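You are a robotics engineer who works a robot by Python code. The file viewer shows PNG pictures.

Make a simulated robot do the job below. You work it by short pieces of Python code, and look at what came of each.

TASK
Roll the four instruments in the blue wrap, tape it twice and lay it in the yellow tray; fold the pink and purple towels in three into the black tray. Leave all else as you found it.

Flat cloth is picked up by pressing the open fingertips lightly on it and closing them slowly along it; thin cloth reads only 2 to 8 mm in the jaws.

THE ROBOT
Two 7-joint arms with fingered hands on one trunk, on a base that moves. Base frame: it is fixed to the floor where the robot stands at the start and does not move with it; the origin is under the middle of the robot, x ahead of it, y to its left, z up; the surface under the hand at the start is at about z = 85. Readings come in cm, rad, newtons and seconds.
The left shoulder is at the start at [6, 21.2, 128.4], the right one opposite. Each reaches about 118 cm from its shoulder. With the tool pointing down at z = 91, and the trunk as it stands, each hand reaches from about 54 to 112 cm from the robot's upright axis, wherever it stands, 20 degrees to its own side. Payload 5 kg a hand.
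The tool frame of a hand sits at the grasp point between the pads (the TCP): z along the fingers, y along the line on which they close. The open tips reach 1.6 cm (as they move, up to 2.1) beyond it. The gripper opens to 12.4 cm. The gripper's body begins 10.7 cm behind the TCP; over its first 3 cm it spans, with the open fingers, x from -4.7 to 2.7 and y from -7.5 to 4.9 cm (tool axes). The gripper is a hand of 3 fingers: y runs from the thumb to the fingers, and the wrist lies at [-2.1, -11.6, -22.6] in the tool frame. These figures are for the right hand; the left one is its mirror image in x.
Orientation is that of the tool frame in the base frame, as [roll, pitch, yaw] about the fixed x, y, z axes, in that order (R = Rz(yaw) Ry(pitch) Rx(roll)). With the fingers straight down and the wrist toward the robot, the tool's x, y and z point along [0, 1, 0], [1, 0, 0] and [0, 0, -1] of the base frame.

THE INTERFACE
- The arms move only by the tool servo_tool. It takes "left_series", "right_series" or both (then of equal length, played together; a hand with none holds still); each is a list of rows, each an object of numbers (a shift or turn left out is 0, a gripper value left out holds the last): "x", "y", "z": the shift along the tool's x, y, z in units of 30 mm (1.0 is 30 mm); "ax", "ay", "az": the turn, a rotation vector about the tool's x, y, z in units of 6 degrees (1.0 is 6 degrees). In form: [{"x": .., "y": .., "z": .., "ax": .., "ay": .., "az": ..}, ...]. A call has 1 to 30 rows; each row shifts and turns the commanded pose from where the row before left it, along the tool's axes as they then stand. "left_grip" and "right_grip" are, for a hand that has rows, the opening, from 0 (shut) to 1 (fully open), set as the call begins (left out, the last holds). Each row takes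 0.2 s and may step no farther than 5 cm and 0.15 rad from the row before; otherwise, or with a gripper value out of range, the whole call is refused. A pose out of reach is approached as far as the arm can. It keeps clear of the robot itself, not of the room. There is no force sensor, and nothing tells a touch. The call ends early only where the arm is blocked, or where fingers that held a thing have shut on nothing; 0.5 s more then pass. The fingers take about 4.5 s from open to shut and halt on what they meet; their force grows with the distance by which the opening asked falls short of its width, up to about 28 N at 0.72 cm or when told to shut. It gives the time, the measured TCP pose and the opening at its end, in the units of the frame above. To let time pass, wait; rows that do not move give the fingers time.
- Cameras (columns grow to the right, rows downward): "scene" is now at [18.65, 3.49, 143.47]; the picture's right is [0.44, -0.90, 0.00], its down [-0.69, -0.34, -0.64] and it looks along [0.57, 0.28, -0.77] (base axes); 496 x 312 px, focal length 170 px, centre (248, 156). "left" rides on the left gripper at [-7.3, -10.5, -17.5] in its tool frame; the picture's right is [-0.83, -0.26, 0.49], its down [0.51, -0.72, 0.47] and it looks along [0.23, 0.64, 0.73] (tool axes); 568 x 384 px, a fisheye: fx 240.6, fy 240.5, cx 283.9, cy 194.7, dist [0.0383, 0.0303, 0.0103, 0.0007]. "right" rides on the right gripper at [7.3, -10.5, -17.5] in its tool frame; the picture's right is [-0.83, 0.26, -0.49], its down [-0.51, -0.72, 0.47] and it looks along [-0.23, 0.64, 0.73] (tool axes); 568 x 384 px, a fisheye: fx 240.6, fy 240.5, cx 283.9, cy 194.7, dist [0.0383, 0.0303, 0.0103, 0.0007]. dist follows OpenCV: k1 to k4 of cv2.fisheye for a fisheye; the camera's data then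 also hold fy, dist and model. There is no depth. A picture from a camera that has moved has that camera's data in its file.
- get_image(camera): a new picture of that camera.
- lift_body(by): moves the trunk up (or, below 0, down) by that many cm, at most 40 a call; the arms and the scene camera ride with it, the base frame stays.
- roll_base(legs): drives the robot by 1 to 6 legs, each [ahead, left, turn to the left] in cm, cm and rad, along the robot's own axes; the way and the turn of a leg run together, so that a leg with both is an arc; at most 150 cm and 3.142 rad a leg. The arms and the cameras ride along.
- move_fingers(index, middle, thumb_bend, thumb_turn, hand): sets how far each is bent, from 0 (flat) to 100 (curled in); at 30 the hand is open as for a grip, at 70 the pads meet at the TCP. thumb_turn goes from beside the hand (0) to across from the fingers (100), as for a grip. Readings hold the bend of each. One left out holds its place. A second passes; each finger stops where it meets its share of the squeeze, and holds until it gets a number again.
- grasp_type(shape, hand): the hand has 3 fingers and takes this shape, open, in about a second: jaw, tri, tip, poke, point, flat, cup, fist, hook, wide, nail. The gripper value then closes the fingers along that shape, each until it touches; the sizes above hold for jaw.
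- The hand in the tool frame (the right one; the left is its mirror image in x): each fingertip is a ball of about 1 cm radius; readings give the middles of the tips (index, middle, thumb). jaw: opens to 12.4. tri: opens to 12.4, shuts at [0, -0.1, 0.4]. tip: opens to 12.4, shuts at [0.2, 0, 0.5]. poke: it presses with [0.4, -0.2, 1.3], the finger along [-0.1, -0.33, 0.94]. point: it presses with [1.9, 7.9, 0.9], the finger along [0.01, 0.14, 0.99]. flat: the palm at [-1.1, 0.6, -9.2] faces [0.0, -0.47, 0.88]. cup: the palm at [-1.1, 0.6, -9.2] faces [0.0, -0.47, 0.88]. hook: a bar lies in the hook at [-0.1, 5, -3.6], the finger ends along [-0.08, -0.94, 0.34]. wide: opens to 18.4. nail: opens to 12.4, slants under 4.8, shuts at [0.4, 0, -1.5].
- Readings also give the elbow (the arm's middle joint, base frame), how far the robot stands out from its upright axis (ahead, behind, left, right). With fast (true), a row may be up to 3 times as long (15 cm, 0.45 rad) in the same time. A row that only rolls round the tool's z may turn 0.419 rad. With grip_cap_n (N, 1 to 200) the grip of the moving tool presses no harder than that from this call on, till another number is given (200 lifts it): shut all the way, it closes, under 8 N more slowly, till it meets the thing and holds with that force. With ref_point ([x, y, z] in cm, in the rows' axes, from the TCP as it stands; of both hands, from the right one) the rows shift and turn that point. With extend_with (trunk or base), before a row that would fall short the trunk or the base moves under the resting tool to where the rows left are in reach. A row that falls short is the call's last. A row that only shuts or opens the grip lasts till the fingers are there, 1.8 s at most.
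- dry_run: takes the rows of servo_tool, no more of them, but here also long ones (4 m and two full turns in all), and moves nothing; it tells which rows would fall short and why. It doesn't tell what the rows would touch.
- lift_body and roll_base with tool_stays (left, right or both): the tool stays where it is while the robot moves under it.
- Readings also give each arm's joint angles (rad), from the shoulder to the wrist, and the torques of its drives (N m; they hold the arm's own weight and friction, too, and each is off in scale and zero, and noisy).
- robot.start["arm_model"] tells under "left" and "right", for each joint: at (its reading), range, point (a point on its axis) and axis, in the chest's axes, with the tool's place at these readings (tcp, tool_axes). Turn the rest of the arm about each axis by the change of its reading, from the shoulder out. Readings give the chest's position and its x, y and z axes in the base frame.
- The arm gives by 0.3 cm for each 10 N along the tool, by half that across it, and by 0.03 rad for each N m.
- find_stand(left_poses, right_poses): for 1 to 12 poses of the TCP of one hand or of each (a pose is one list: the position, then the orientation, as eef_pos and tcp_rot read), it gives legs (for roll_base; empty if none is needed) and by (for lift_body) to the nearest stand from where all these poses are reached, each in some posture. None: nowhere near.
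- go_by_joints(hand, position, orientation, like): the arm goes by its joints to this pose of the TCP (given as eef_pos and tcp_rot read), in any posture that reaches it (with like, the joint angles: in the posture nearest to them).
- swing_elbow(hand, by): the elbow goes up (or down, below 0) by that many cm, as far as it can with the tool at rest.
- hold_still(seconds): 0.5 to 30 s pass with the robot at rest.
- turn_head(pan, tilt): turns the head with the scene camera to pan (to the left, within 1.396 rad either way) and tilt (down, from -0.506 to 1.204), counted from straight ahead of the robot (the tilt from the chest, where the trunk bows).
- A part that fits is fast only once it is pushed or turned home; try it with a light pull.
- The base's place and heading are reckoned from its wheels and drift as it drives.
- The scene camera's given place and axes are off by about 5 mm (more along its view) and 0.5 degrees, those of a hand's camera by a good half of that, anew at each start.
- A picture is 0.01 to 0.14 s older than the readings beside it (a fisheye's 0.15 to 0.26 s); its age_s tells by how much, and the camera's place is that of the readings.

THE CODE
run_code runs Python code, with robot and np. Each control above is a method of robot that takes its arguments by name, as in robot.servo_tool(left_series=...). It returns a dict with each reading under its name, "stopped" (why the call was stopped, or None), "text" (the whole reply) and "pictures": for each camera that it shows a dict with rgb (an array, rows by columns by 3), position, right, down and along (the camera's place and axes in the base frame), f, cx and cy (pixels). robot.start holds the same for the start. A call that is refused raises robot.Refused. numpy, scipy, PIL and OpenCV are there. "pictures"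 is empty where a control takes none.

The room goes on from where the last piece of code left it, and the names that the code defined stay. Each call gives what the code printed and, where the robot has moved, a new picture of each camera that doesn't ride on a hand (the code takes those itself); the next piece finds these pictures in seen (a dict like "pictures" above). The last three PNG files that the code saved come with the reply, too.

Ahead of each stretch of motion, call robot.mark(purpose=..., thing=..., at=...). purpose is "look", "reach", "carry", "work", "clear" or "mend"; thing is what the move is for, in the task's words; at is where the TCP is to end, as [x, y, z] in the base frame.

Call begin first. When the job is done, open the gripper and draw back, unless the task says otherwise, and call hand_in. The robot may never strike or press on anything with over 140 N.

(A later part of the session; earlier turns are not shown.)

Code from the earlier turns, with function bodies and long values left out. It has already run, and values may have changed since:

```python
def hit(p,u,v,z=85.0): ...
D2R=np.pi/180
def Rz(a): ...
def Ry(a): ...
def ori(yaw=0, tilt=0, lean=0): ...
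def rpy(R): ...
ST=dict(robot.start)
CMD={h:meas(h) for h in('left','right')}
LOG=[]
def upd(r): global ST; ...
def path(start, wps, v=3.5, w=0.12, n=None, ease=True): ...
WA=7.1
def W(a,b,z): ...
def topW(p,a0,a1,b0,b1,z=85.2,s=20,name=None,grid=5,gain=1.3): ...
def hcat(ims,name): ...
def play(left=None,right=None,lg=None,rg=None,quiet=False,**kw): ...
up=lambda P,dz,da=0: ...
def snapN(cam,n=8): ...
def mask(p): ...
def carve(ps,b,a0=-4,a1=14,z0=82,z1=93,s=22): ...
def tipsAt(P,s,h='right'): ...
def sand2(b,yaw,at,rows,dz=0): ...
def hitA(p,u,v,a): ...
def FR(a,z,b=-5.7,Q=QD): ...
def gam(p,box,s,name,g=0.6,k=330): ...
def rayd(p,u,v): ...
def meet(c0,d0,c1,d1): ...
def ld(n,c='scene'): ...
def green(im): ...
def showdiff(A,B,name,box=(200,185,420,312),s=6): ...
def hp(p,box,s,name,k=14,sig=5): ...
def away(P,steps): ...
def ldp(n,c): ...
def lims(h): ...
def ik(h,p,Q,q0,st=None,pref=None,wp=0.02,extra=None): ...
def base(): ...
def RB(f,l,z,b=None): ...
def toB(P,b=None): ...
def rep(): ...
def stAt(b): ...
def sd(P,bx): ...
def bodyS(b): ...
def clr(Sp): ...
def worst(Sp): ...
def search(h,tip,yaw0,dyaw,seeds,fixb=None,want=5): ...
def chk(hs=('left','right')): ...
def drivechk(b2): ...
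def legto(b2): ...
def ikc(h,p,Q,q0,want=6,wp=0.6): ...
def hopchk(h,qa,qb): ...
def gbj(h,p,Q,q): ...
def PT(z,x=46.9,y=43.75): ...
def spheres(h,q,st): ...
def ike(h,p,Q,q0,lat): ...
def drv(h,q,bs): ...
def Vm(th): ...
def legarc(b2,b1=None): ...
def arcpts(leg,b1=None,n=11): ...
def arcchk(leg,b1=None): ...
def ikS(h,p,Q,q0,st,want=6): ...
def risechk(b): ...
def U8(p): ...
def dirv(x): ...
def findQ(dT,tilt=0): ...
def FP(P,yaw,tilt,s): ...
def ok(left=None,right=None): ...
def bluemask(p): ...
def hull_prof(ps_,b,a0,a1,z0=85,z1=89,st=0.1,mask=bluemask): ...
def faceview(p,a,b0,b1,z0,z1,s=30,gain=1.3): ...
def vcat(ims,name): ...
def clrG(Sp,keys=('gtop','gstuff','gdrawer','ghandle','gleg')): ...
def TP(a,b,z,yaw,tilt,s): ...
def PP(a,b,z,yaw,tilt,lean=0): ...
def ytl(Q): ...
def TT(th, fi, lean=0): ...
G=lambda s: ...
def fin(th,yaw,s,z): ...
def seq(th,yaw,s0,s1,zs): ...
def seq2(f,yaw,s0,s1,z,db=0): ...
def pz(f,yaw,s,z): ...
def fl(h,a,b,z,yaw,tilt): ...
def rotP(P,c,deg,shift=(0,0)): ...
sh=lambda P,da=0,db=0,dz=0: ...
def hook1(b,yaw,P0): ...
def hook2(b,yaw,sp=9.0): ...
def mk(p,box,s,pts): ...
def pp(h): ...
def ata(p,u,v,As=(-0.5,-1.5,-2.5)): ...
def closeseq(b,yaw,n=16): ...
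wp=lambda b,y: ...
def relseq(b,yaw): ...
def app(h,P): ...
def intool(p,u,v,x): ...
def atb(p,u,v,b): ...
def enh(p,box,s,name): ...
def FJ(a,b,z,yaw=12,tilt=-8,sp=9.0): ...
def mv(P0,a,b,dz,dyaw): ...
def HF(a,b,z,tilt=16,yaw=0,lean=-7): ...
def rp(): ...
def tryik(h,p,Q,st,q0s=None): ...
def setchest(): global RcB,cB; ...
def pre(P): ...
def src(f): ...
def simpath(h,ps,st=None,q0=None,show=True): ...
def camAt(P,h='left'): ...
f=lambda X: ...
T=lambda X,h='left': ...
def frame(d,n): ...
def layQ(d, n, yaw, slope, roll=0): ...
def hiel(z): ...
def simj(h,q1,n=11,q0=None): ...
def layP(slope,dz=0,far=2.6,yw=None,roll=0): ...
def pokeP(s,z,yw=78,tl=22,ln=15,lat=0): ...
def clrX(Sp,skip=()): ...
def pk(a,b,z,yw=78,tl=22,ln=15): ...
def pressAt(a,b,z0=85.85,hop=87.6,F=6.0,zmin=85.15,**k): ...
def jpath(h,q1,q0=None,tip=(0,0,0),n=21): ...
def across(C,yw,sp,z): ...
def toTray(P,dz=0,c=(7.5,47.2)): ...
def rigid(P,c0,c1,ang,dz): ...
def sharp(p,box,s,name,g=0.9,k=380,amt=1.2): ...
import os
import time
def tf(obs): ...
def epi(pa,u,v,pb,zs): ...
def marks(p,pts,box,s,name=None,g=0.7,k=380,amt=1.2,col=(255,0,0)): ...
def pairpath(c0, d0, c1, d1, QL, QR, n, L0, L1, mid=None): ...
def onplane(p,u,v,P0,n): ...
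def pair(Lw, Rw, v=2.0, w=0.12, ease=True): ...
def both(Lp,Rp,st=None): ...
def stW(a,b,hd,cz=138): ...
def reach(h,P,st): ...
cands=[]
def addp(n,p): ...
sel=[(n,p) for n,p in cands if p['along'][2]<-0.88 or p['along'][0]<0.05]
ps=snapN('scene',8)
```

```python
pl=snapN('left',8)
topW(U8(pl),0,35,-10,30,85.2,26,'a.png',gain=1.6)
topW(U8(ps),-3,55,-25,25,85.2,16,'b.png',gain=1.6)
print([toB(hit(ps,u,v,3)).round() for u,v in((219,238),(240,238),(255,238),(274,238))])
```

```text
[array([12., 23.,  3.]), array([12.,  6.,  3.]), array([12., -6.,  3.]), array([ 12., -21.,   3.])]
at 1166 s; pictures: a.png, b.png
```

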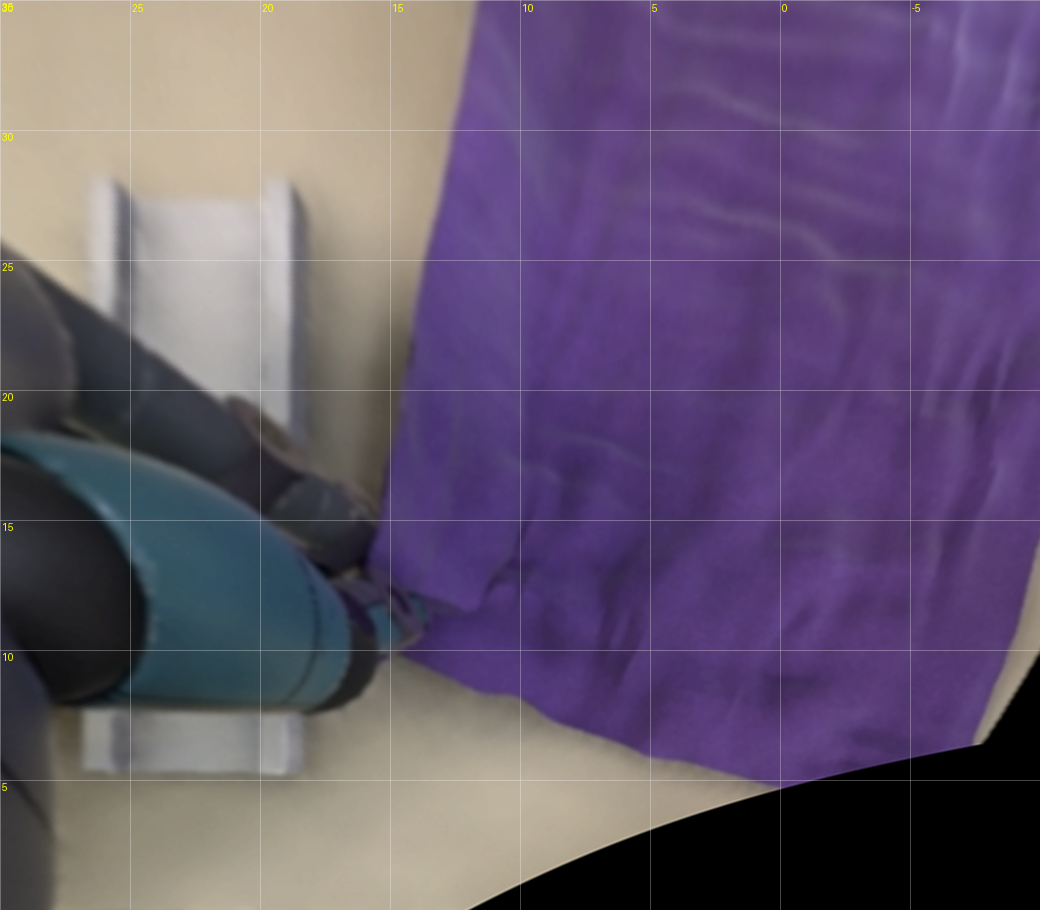

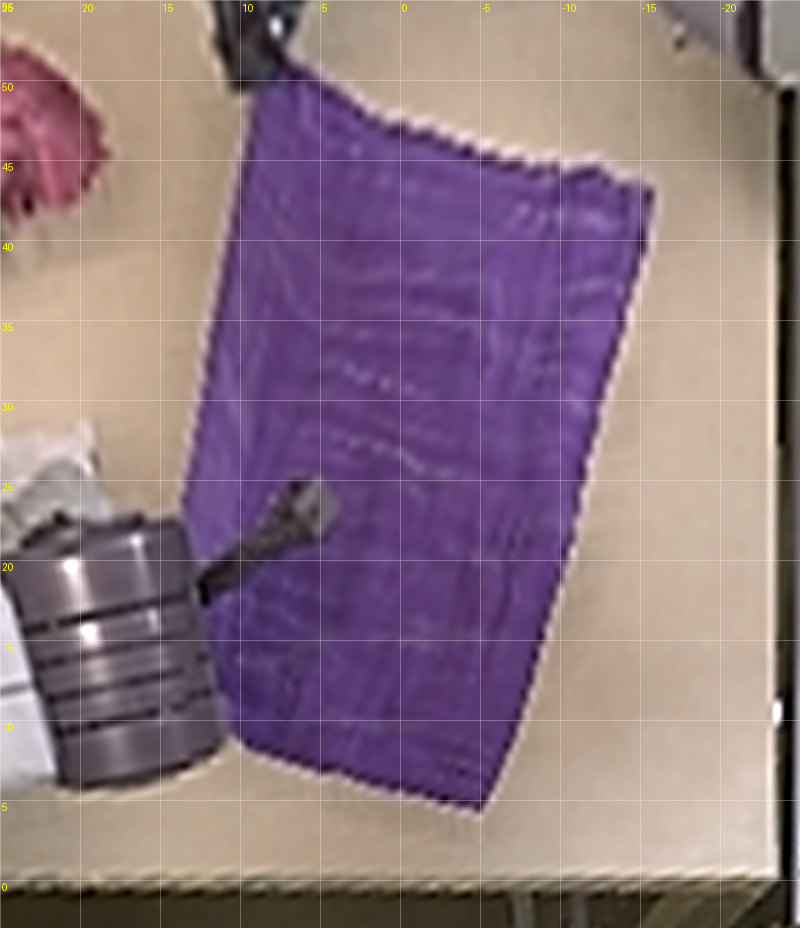

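```python
Dc=np.array([3.5,-6.2])
yD=25;nD=np.array([np.cos(yD*D2R),np.sin(yD*D2R)])
PD=across(Dc+nD*1.9,yD,6.6,85.9)
print(f(PD[0]),ytl(PD[1]),tipsAt(PD,6.6))
R0_=CMD['right']
Rrel=[sh(R0_,0,0,0.0)]*4
Lw=[(W(12,14.5,88.4),ori(WA+40,0,-20)),(W(11.5,14.6,88.8),ori(WA+40,0,-35)),(W(11.2,14.7,89),ori(WA+40,0,-45))]
Rw=[(W(46,8,94),ori(WA+52,0,0)),(W(24,-7,98),ori(WA+35,0,5)),up(PD,6)]
Lp,Rp=pair(Lw,Rw,v=3.3);both(Lp,Rp+[up(PD,3),PD])
print(ok(Lp,Rp+path(Rp[-1],[PD])))
```

```text
[ 5.22 -5.4  86.35] (np.float64(25.0), np.float64(0.9), np.float64(0.0)) [[ 7.77 -3.33 85.92]
 [ 8.89 -5.45 85.9 ]
 [ 2.14 -6.83 85.93]]
left err [0. 0.] q [ 0.85  0.82 -1.56  2.21 -0.23 -1.17  2.48] elbow [-26.  61. 112.] clr (2.5, 'rack', 12) (2.5, 'rack', 12)
right err [0.831 0.016] q [-0.19  0.35 -0.15  2.38  0.21 -1.34  0.15] elbow [-40. -35.  94.] clr (6.1, 'wall', 15) (1.3, 'table', 12)
between hands 11.2 rows 21
True
at 1166 s; pictures: scene
```

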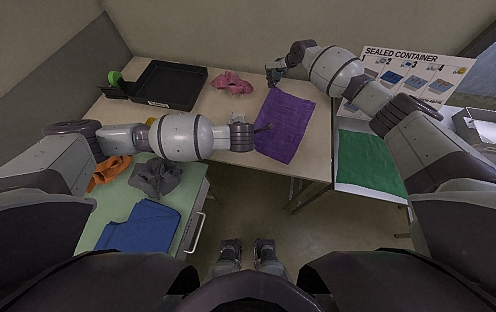

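```python
robot.mark(purpose='reach',thing='purple towel',at=[float(x) for x in PD[0]])
Lp2=[CMD['left']]*4+Lp;Rp2=[CMD['right']]*4+Rp
if ok(Lp2,Rp2):
    r=play(Lp2,Rp2,rg=G(6.6))
    pl=snapN('left',6);pr=snapN('right',6);ps=snapN('scene',6)
    tp=[PD[0]+PD[1]@np.array(t) for t in ST['right_fingertips']];tp=[np.r_[t[:2],85.2] for t in tp]
    marks(pr,tp,(150,120,400,384),4,'a.png',0.8,400);topW(U8(pr),-3,25,-16,22,85.2,22,'b.png',gain=1.6);gam(pl,(200,100,568,384),3,'c.png',0.7,360)
```

```text
left t 1172.3 pos [60.33 10.02 88.98] err [-0.13 -0.03 -0.02] rot err [ 0.1 -0.   0. ] w 0.0 tips [[-0.9, 0.3, 0.47], [1.56, 0.22, 0.6], [0.3, -1.02, 0.45]] 
   q [0.841, 0.82, -1.555, 2.211, -0.229, -1.175, 2.477] tau [23.28, 10.16, 11.92, 9.7, -1.53, 0.21, 0.21] elbow [17.69, 50.79, 111.61] bend [70.0, 71.0, 70.0, 100.0]
right t 1172.3 pos [ 57.29 -10.67  92.43] err [ 0.11 -0.01  0.08] rot err [ 0.5 -0.   0.4] w 4.58 tips [[0.9, 3.22, 0.5], [-1.46, 3.33, 0.54], [-0.03, -3.28, 0.34]] 
   q [0.632, 1.147, -1.154, 2.477, 0.284, -1.203, 1.152] tau [19.06, 13.66, 12.36, 13.32, -1.31, 0.4, 0.23] elbow [46.8, -63.2, 118.88] bend [55.0, 55.0, 56.0, 100.0]
at 1172 s; pictures: scene, a.png, b.png, c.png
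```

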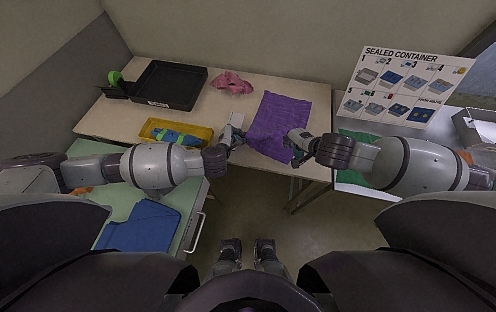

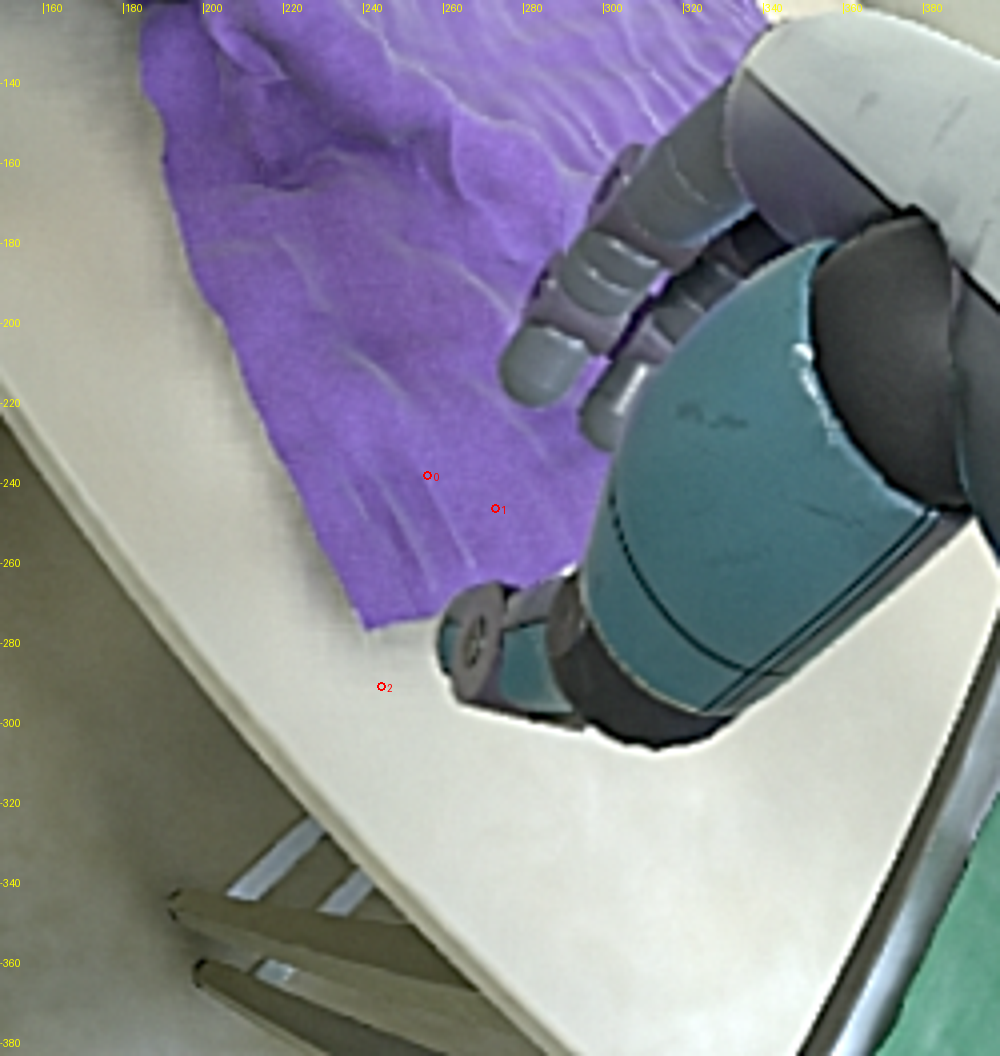

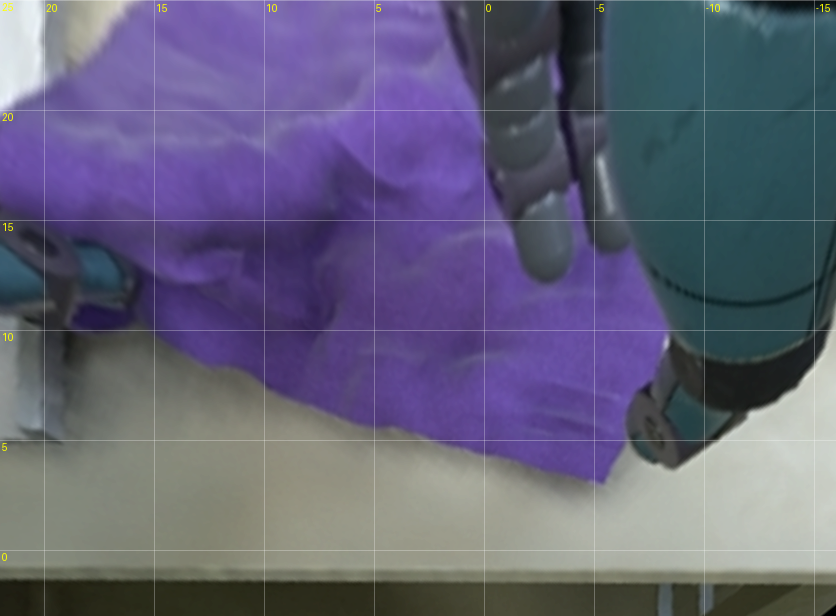

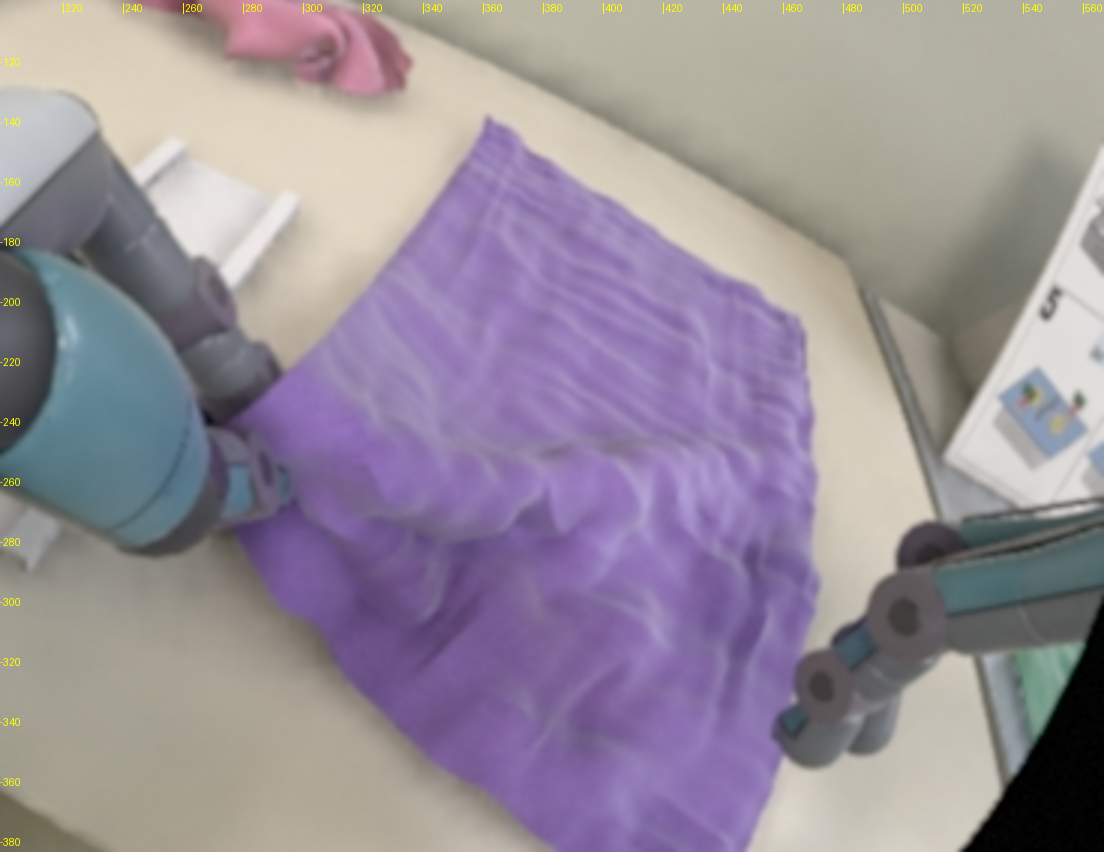

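```python
Dc=np.array([3.1,-5.4]);yD=27;nD=np.array([np.cos(yD*D2R),np.sin(yD*D2R)])
PD=across(Dc+nD*2.1,yD,6.0,85.88)
Rp=path(CMD['right'],[up(PD,1.5),PD],v=1.6)
s0=dict(ST)
if ok(None,Rp):
    r=play(None,Rp,rg=G(6.0),quiet=True);rp()
    pA=snapN('right',3)
    r=play(None,[PD]*9,rg=0.0,grip_cap_n=24);rp()
    pl=snapN('left',6);pr=snapN('right',6)
    A=sharp(pA,(200,170,360,320),4,'_t.png',0.8,400);B=sharp(pr,(200,170,360,320),4,'_t.png',0.8,400);hcat([A,B],'a.png');os.remove('_t.png')
    sharp(pl,(340,250,568,384),5,'b.png',0.7,380)
```

```text
[[0.91, 2.93, 0.52], [-1.44, 2.96, 0.48], [0.02, -3.1, 0.33]] [array([ 7.2 , -2.28, 86.16]), array([ 8.3 , -4.36, 86.19]), array([ 2.24, -5.82, 86.23])] [ 0.6 -0.8  4.6] [0.03 0.02 0.29] [-2.71  0.46 -2.12 -1.08  0.45  0.02 -0.14]
right t 1178.5 pos [56.78 -9.64 86.59] err [-0.03  0.11  0.26] rot err [0.5 0.  0.1] w 0.0 tips [[0.66, 0.31, 0.54], [-1.44, 0.0, 0.4], [-0.23, -0.65, 0.34]] 
   q [0.56, 1.091, -1.189, 2.381, 0.18, -1.124, 1.14] tau [16.31, 13.88, 9.8, 10.63, -1.3, 0.11, 0.13] elbow [45.88, -62.09, 115.92] bend [70.0, 72.0, 70.0, 100.0]
[[0.66, 0.31, 0.54], [-1.44, 0.0, 0.4], [-0.23, -0.65, 0.34]] [array([ 4.93, -3.6 , 86.06]), array([ 5.61, -5.61, 86.18]), array([ 4.48, -4.83, 86.24])] [-2.2 -1.4  7.5] [-0.03  0.11  0.26] [-2.75  0.22 -2.56 -2.69  0.01 -0.29 -0.1 ]
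at 1179 s; pictures: scene, a.png, b.png
```

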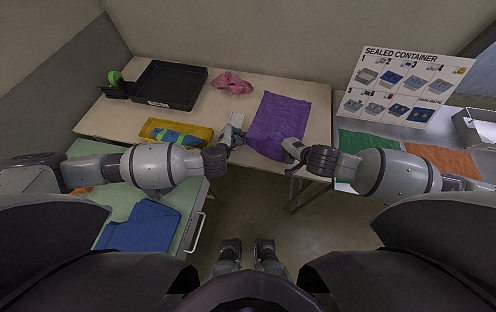

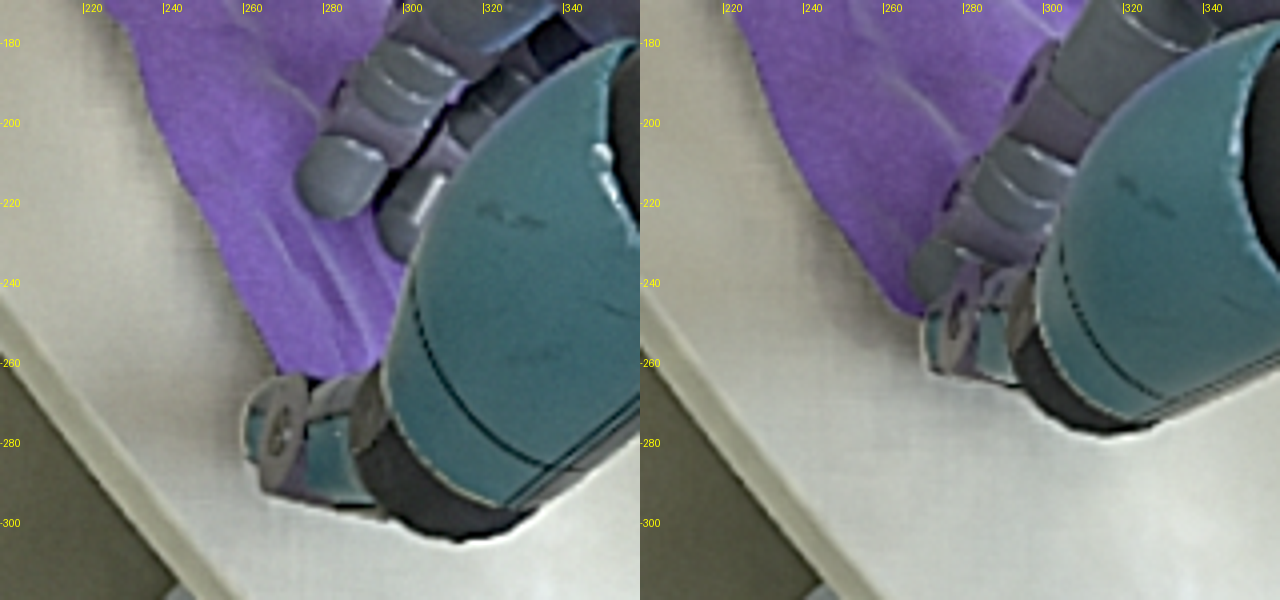

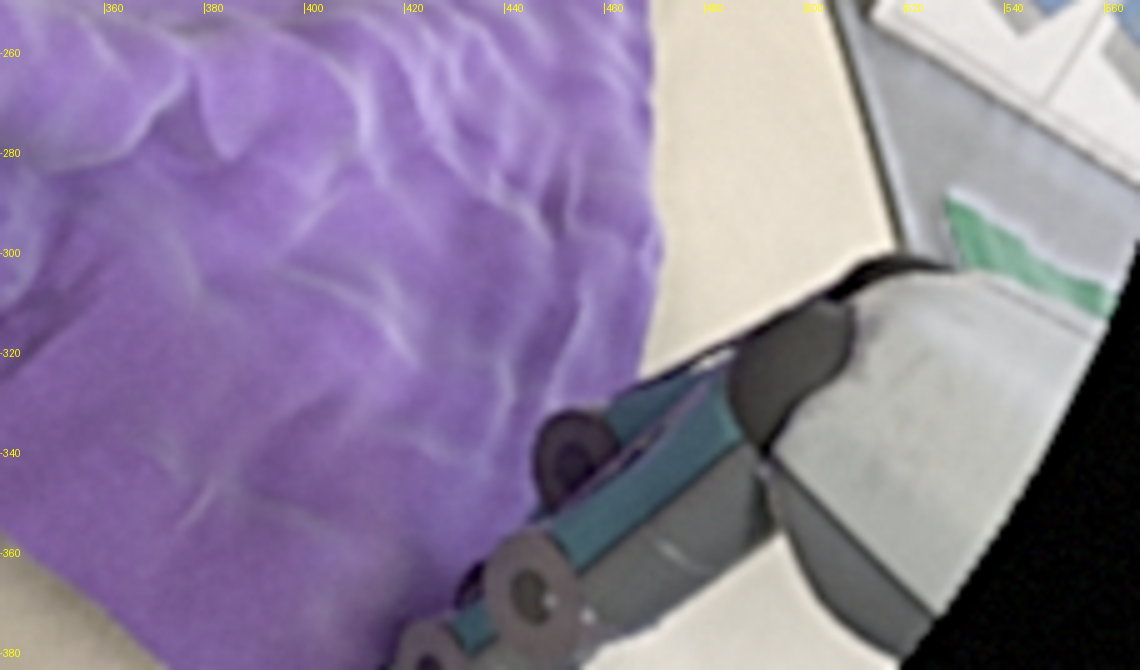

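```python
robot.mark(purpose='work',thing='purple towel',at=[float(x) for x in W(5,-9.5,91)])
Lw=[(W(11,14.2,90.3),ori(WA+40,0,-45)),(W(10.3,11.2,91.5),ori(WA+45,0,-42))]
Rw=[(W(5,-5.2,89),ori(WA+27,0,0)),(W(5,-9.5,91.5),ori(WA+27,0,0))]
Lp,Rp=pair(Lw,Rw,v=1.6);both(Lp,Rp)
if ok(Lp,Rp):
    r=play(Lp,Rp)
    pl=snapN('left',6);pr=snapN('right',6);ps=snapN('scene',8)
    sharp(pr,(110,20,370,290),4,'a.png',0.8,400);sharp(pl,(230,170,500,384),4,'b.png',0.8,420);sharp(ps,(210,80,330,180),9,'c.png',0.7,400)
```

```text
left err [0. 0.] q [ 0.85  0.71 -1.54  2.26 -0.17 -1.43  2.44] elbow [-22.  57. 109.] clr (2.8, 'rack', 12) (2.8, 'rack', 12)
right err [0.443 0.01 ] q [-0.16  0.55 -0.1   2.45  0.4  -1.39  0.25] elbow [-35. -43.  98.] clr (15.3, 'ntab', 12) (2.0, 'table', 12)
between hands 10.4 rows 7
left t 1180.4 pos [59.95  6.42 91.49] err [-0.08 -0.04 -0.01] rot err [-0.2  0.1 -0.1] w 0.0 tips [[-0.9, 0.3, 0.47], [1.56, 0.22, 0.6], [0.3, -1.02, 0.45]] 
   q [0.85, 0.709, -1.538, 2.269, -0.175, -1.431, 2.44] tau [25.29, 7.36, 12.21, 11.95, -1.54, 0.07, 0.1] elbow [21.5, 47.7, 109.01] bend [70.0, 71.0, 70.0, 100.0]
right t 1180.4 pos [ 57.6  -14.75  91.53] err [0.09 0.01 0.03] rot err [ 0.2 -0.3  0.1] w 0.0 tips [[0.84, 0.57, 0.62], [-1.59, 0.47, 0.46], [-0.15, -0.74, 0.39]] 
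   q [0.606, 1.264, -1.15, 2.471, 0.305, -1.073, 1.126] tau [18.04, 15.4, 12.71, 13.04, -1.15, 0.49, 0.3] elbow [44.89, -66.4, 122.91] bend [70.0, 71.0, 70.0, 100.0]
at 1180 s; pictures: scene, a.png, b.png, c.png
```

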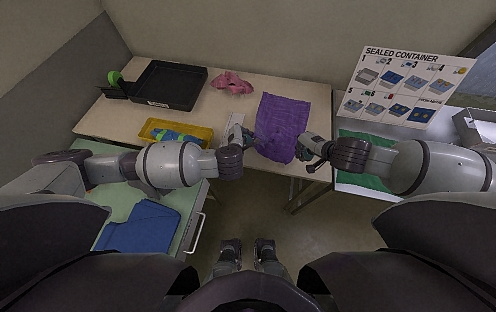

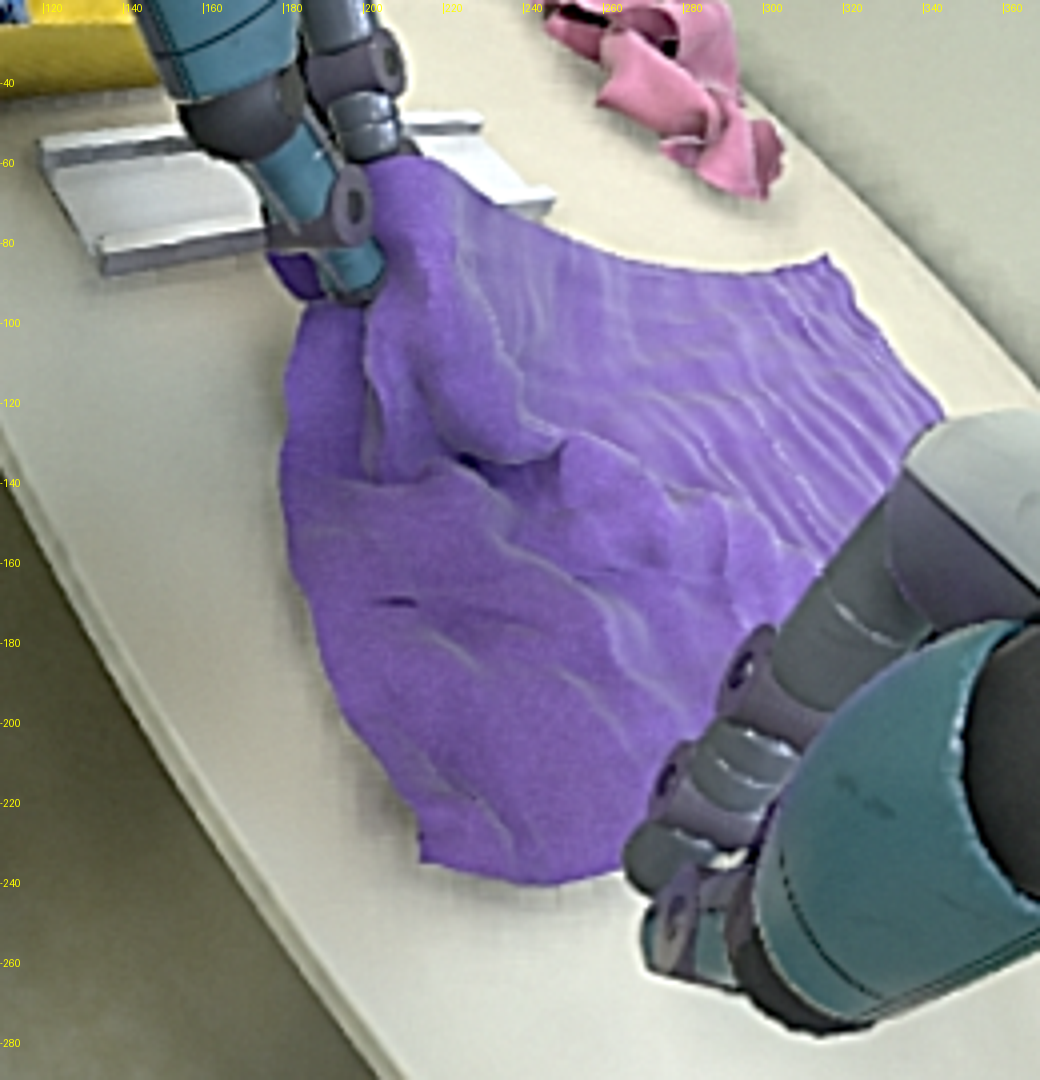

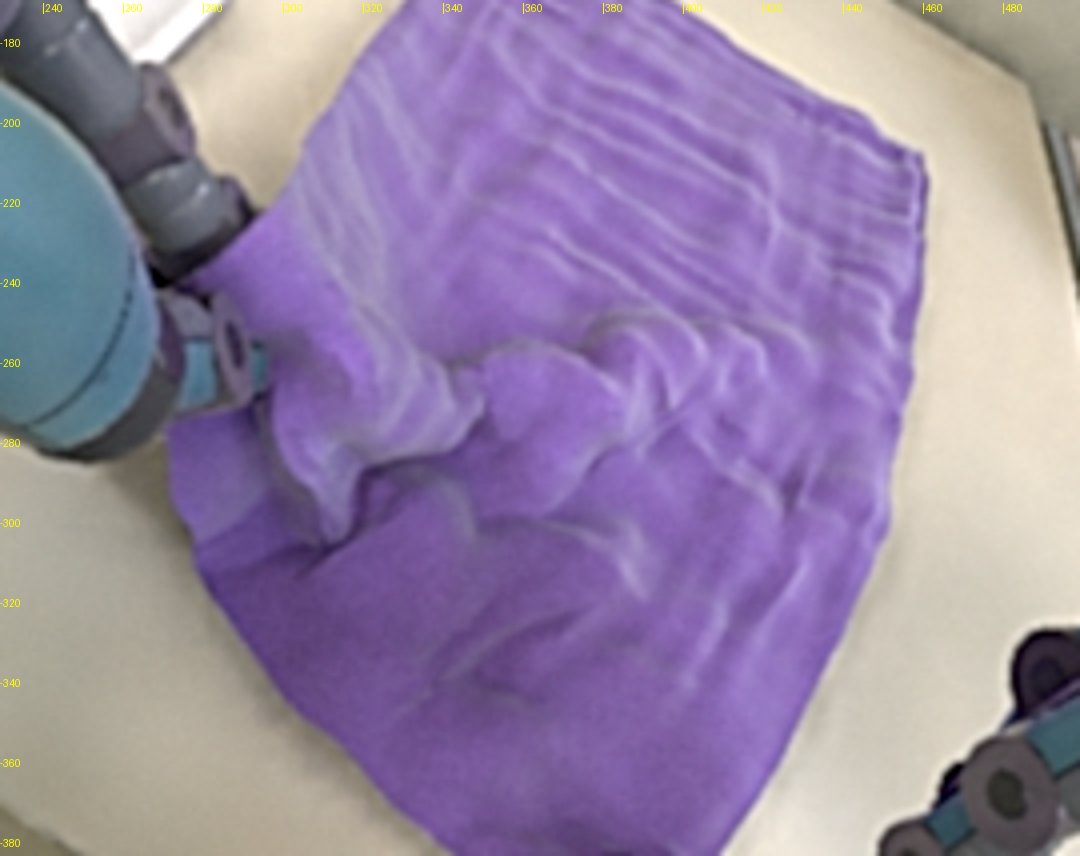

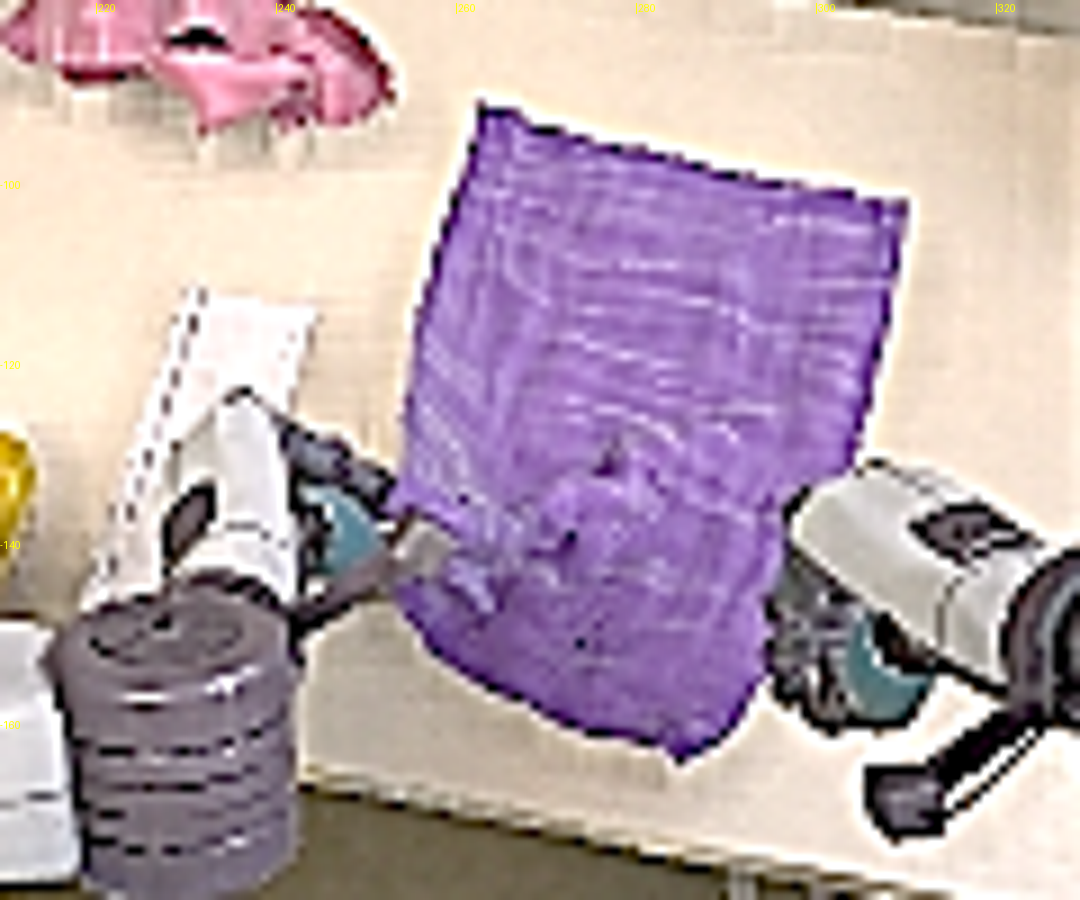

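```python
topW(U8(pr),-2,22,-14,16,85.2,32,'a.png',gain=1.5)
print(f(hit(pr,214,235,85.3)))
```

```text
[ 2.78 -4.31 85.3 ]
at 1180 s; pictures: a.png
```

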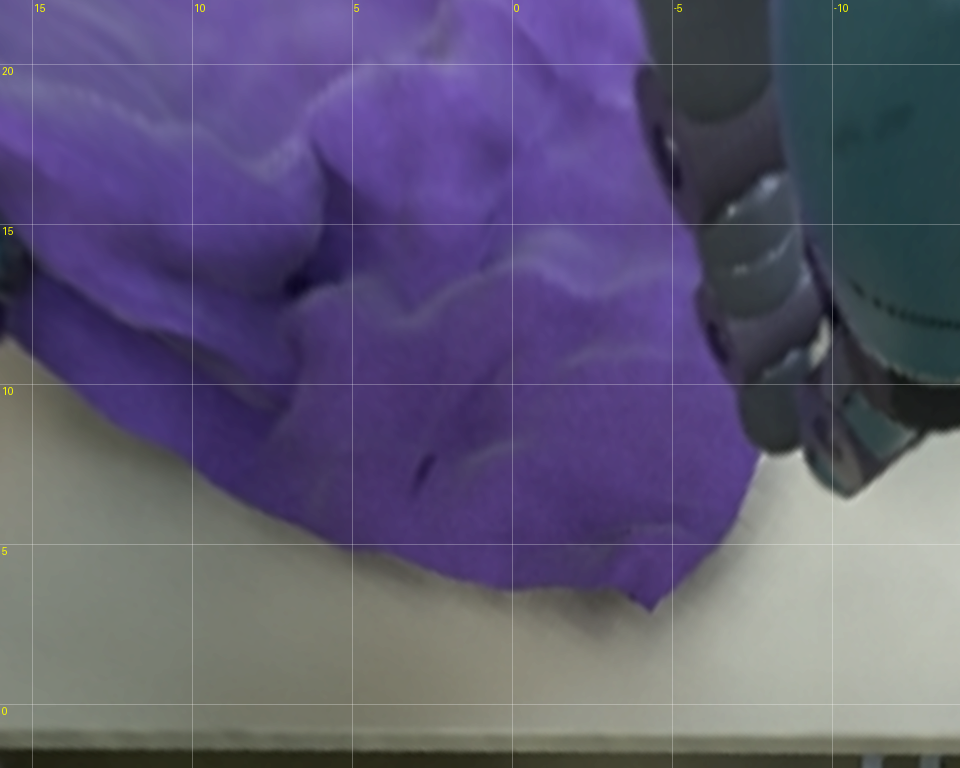

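```python
robot.mark(purpose='mend',thing='purple towel',at=[float(x) for x in W(7.2,-2.8,86.3)])
yD=22;th=(4.2,-3.9,85.9);PD=TT(th,fin(th,yD,6.8,85.78));print(f(PD[0]),ytl(PD[1]),tipsAt(PD,6.8))
Lw=[(W(10.6,12.5,91.3),ori(WA+45,0,-43)),(W(11,13.8,90.5),ori(WA+43,0,-45)),(W(11.2,14.5,90),ori(WA+42,0,-45))]
Rw=[(W(6.3,-5.5,91),ori(WA+24,0,0)),up(PD,2.5),up(PD,1.2)]
Lp,Rp=pair(Lw,Rw,v=1.1);both(Lp,Rp);print(len(Lp))
if ok(Lp,Rp+[PD]):
    r=play(Lp,Rp,rg=G(6.8),quiet=True)
    pr=snapN('right',4)
    tp=[PD[0]+PD[1]@np.array(t) for t in ST['right_fingertips']];tp=[np.r_[t[:2],85.2] for t in tp]
    marks(pr,tp,(190,150,370,330),5,'a.png',0.8,400);print(ST['right_fingertips'])
```

```text
[ 7.35 -2.63 86.29] (np.float64(22.0), np.float64(-0.2), np.float64(0.0)) [[10.09 -0.66 85.8 ]
 [11.1  -2.84 85.78]
 [ 4.11 -3.94 85.93]]
left err [0. 0.] q [ 0.85  0.81 -1.54  2.23 -0.22 -1.23  2.48] elbow [-25.  60. 111.] clr (3.5, 'rack', 12) (3.5, 'rack', 12)
right err [0.537 0.012] q [-0.07  0.34 -0.24  2.36  0.14 -1.43  0.26] elbow [-35. -34.  93.] clr (15.7, 'ntab', 12) (2.5, 'table', 12)
between hands 5.5 rows 11
11
[[0.96, 3.34, 0.53], [-1.55, 3.31, 0.52], [-0.01, -3.53, 0.39]]
at 1183 s; pictures: scene, a.png
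```

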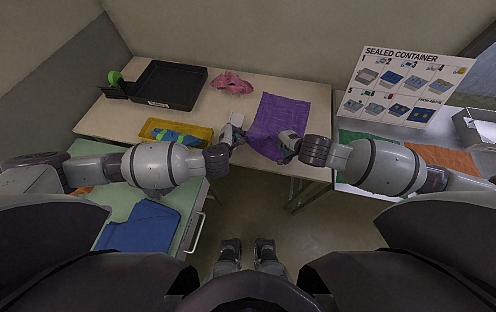

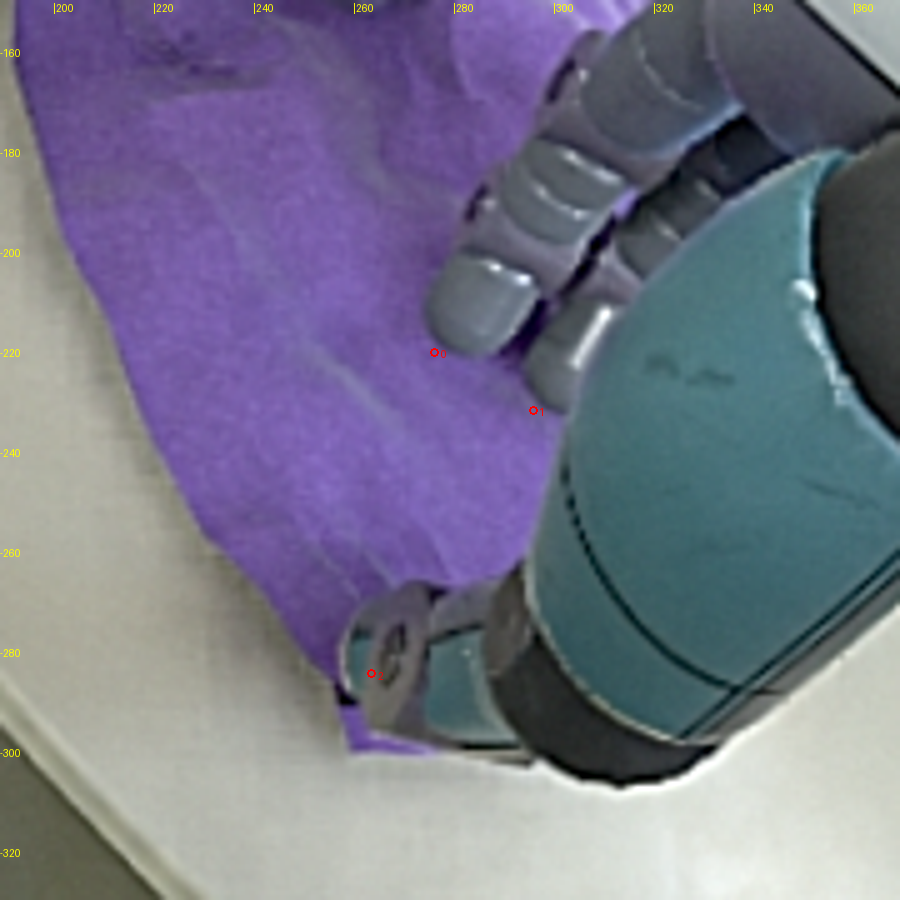

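```python
s0=dict(ST)
r=play(None,[up(PD,0.5),PD],quiet=True);rp()
r=play(None,[PD]*11,rg=0.0,grip_cap_n=24);rp()
pl=snapN('left',6);pr=snapN('right',6)
sharp(pr,(190,170,370,330),5,'a.png',0.8,400);sharp(pl,(330,230,568,384),5,'b.png',0.7,380)
```

```text
[[0.96, 3.34, 0.53], [-1.55, 3.31, 0.52], [-0.01, -3.53, 0.39]] [array([10.16, -0.43, 86.08]), array([11.08, -2.76, 86.07]), array([ 4.17, -3.93, 86.21])] [-0.4 -1.2 10.1] [0.07 0.05 0.31] [-3.14  0.7  -3.45 -3.65  0.87 -0.33 -0.08]
right t 1188.7 pos [58.97 -7.53 86.64] err [0.03 0.1  0.35] rot err [0.4 0.  0.3] w 0.0 tips [[0.74, 0.47, 0.44], [-1.68, 0.32, 0.46], [-0.1, -1.18, 0.43]] 
   q [0.609, 1.014, -1.182, 2.337, 0.22, -1.222, 1.171] tau [19.45, 13.45, 10.14, 10.19, -1.03, 0.17, 0.0] elbow [47.6, -59.29, 113.69] bend [70.0, 71.0, 70.0, 100.0]
[[0.74, 0.47, 0.44], [-1.68, 0.32, 0.46], [-0.1, -1.18, 0.43]] [array([ 7.55, -1.67, 86.21]), array([ 8.33, -3.96, 86.17]), array([ 6.35, -3.07, 86.21])] [-2.9 -2.4 12.6] [0.03 0.1  0.35] [-2.05  0.69 -2.99 -5.33  0.56 -0.27 -0.19]
at 1189 s; pictures: scene, a.png, b.png
```

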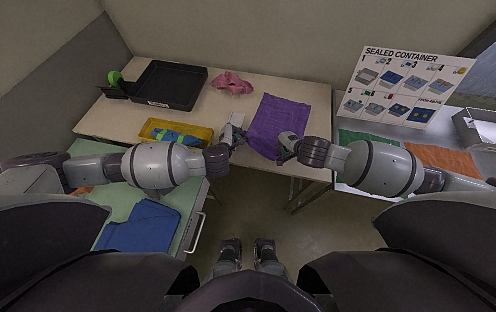

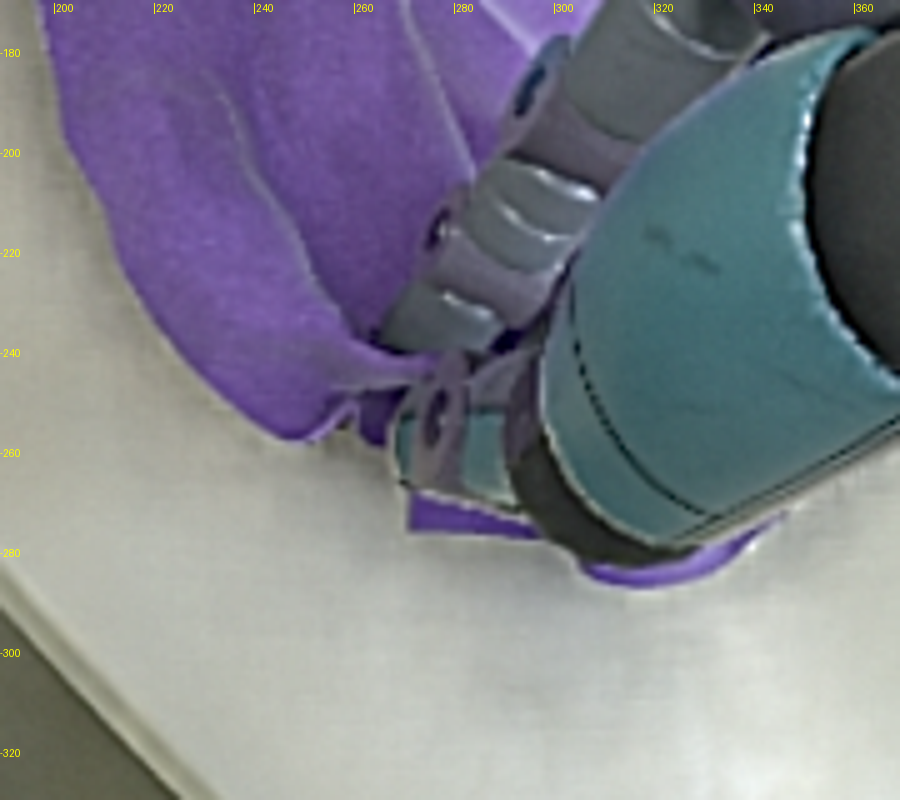

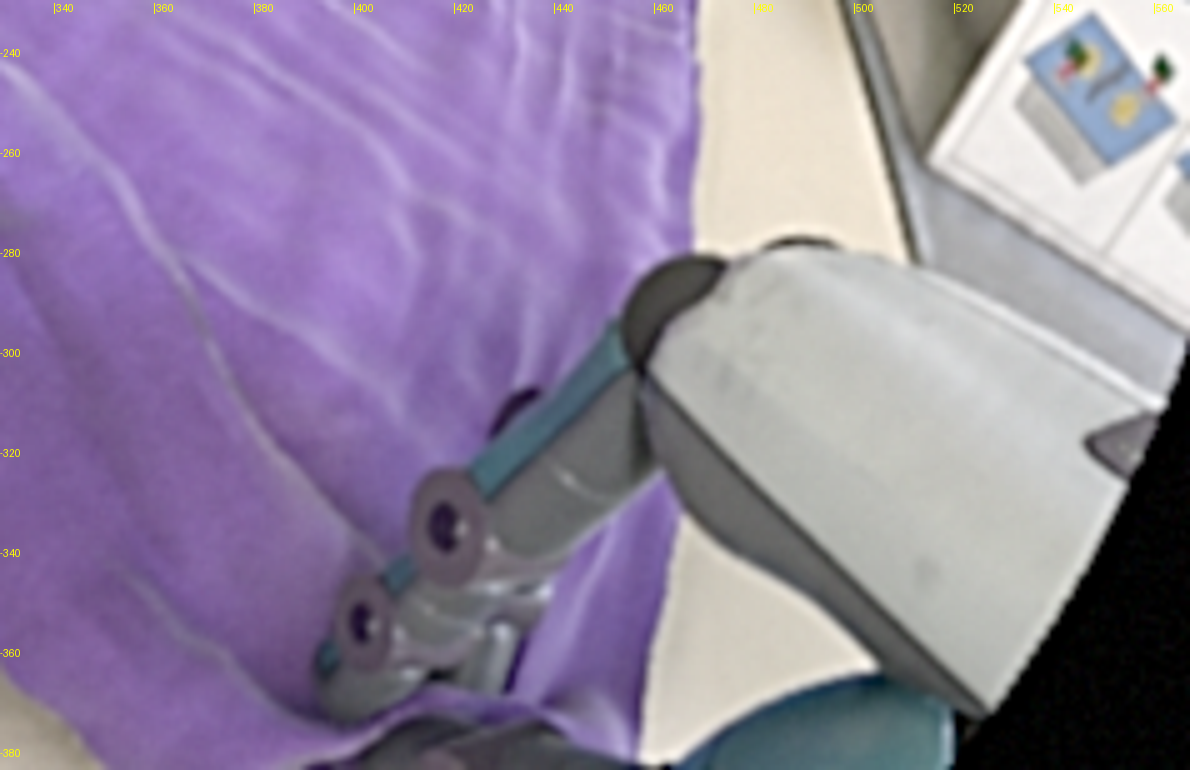

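```python
robot.mark(purpose='carry',thing='purple towel',at=[float(x) for x in W(27,-4,128)])
Lw=[(W(12,14.4,93),ori(WA+42,0,-42)),(W(19,14.2,110),ori(WA+36,4,-35)),(W(28,14,128),ori(WA+32,10,-30))]
Rw=[(W(8.3,-3.4,91.5),ori(WA+22,0,3)),(W(16.5,-3.9,109.5),ori(WA+16,4,12)),(W(27,-4.3,128),ori(WA+10,10,20))]
print([np.linalg.norm(a[0]-b[0]) for a,b in zip(Lw,Rw)])
Lp,Rp=pair(Lw,Rw,v=2.6);both(Lp,Rp)
if ok(Lp,Rp):
    r=play(Lp,Rp)
    r=upd(robot.turn_head(pan=0.0,tilt=0.72));time.sleep(1.5)
    pl=snapN('left',4);pr=snapN('right',4);ps=snapN('scene',8)
    gam(pl,(200,100,568,384),3,'a.png',0.7,360);gam(pr,(0,100,368,384),3,'b.png',0.7,360);sharp(ps,(190,70,350,220),7,'c.png',0.7,400)
```

```text
[np.float64(18.242258632088298), np.float64(18.278676100855883), np.float64(18.327302038216096)]
left err [0. 0.] q [ 1.52  0.59 -1.23  2.11  0.65 -1.61  1.92] elbow [ -6.  56. 132.] clr (4.0, 'rack', 12) (4.0, 'rack', 12)
right err [0. 0.] q [ 1.17  1.08 -0.74  2.22  1.01 -1.33  1.18] elbow [ -2. -53. 128.] clr (18.5, 'rack', 13) (2.3, 'table', 12)
between hands 6.8 rows 21
left t 1193.4 pos [ 77.14  11.51 128.01] err [-0.06 -0.07  0.01] rot err [0.3 0.  0.1] w 0.0 tips [[-0.9, 0.3, 0.47], [1.56, 0.22, 0.6], [0.3, -1.02, 0.45]] 
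   q [1.531, 0.586, -1.237, 2.117, 0.654, -1.62, 1.925] tau [36.29, 1.89, 17.5, -0.31, -1.51, 0.43, 0.22] elbow [37.7, 48.5, 132.3] bend [70.0, 71.0, 70.0, 100.0]
right t 1193.4 pos [ 78.62  -6.87 128.07] err [-0.01 -0.18  0.07] rot err [0.2 0.1 0.3] w 0.0 tips [[0.74, 0.47, 0.44], [-1.68, 0.26, 0.51], [-0.1, -1.18, 0.43]] 
   q [1.162, 1.089, -0.731, 2.225, 1.019, -1.328, 1.169] tau [31.31, 8.65, 17.08, 0.96, -1.49, 0.99, 0.2] elbow [55.8, -58.9, 127.89] bend [70.0, 71.0, 70.0, 100.0]
at 1197 s; pictures: scene, a.png, b.png, c.png
```

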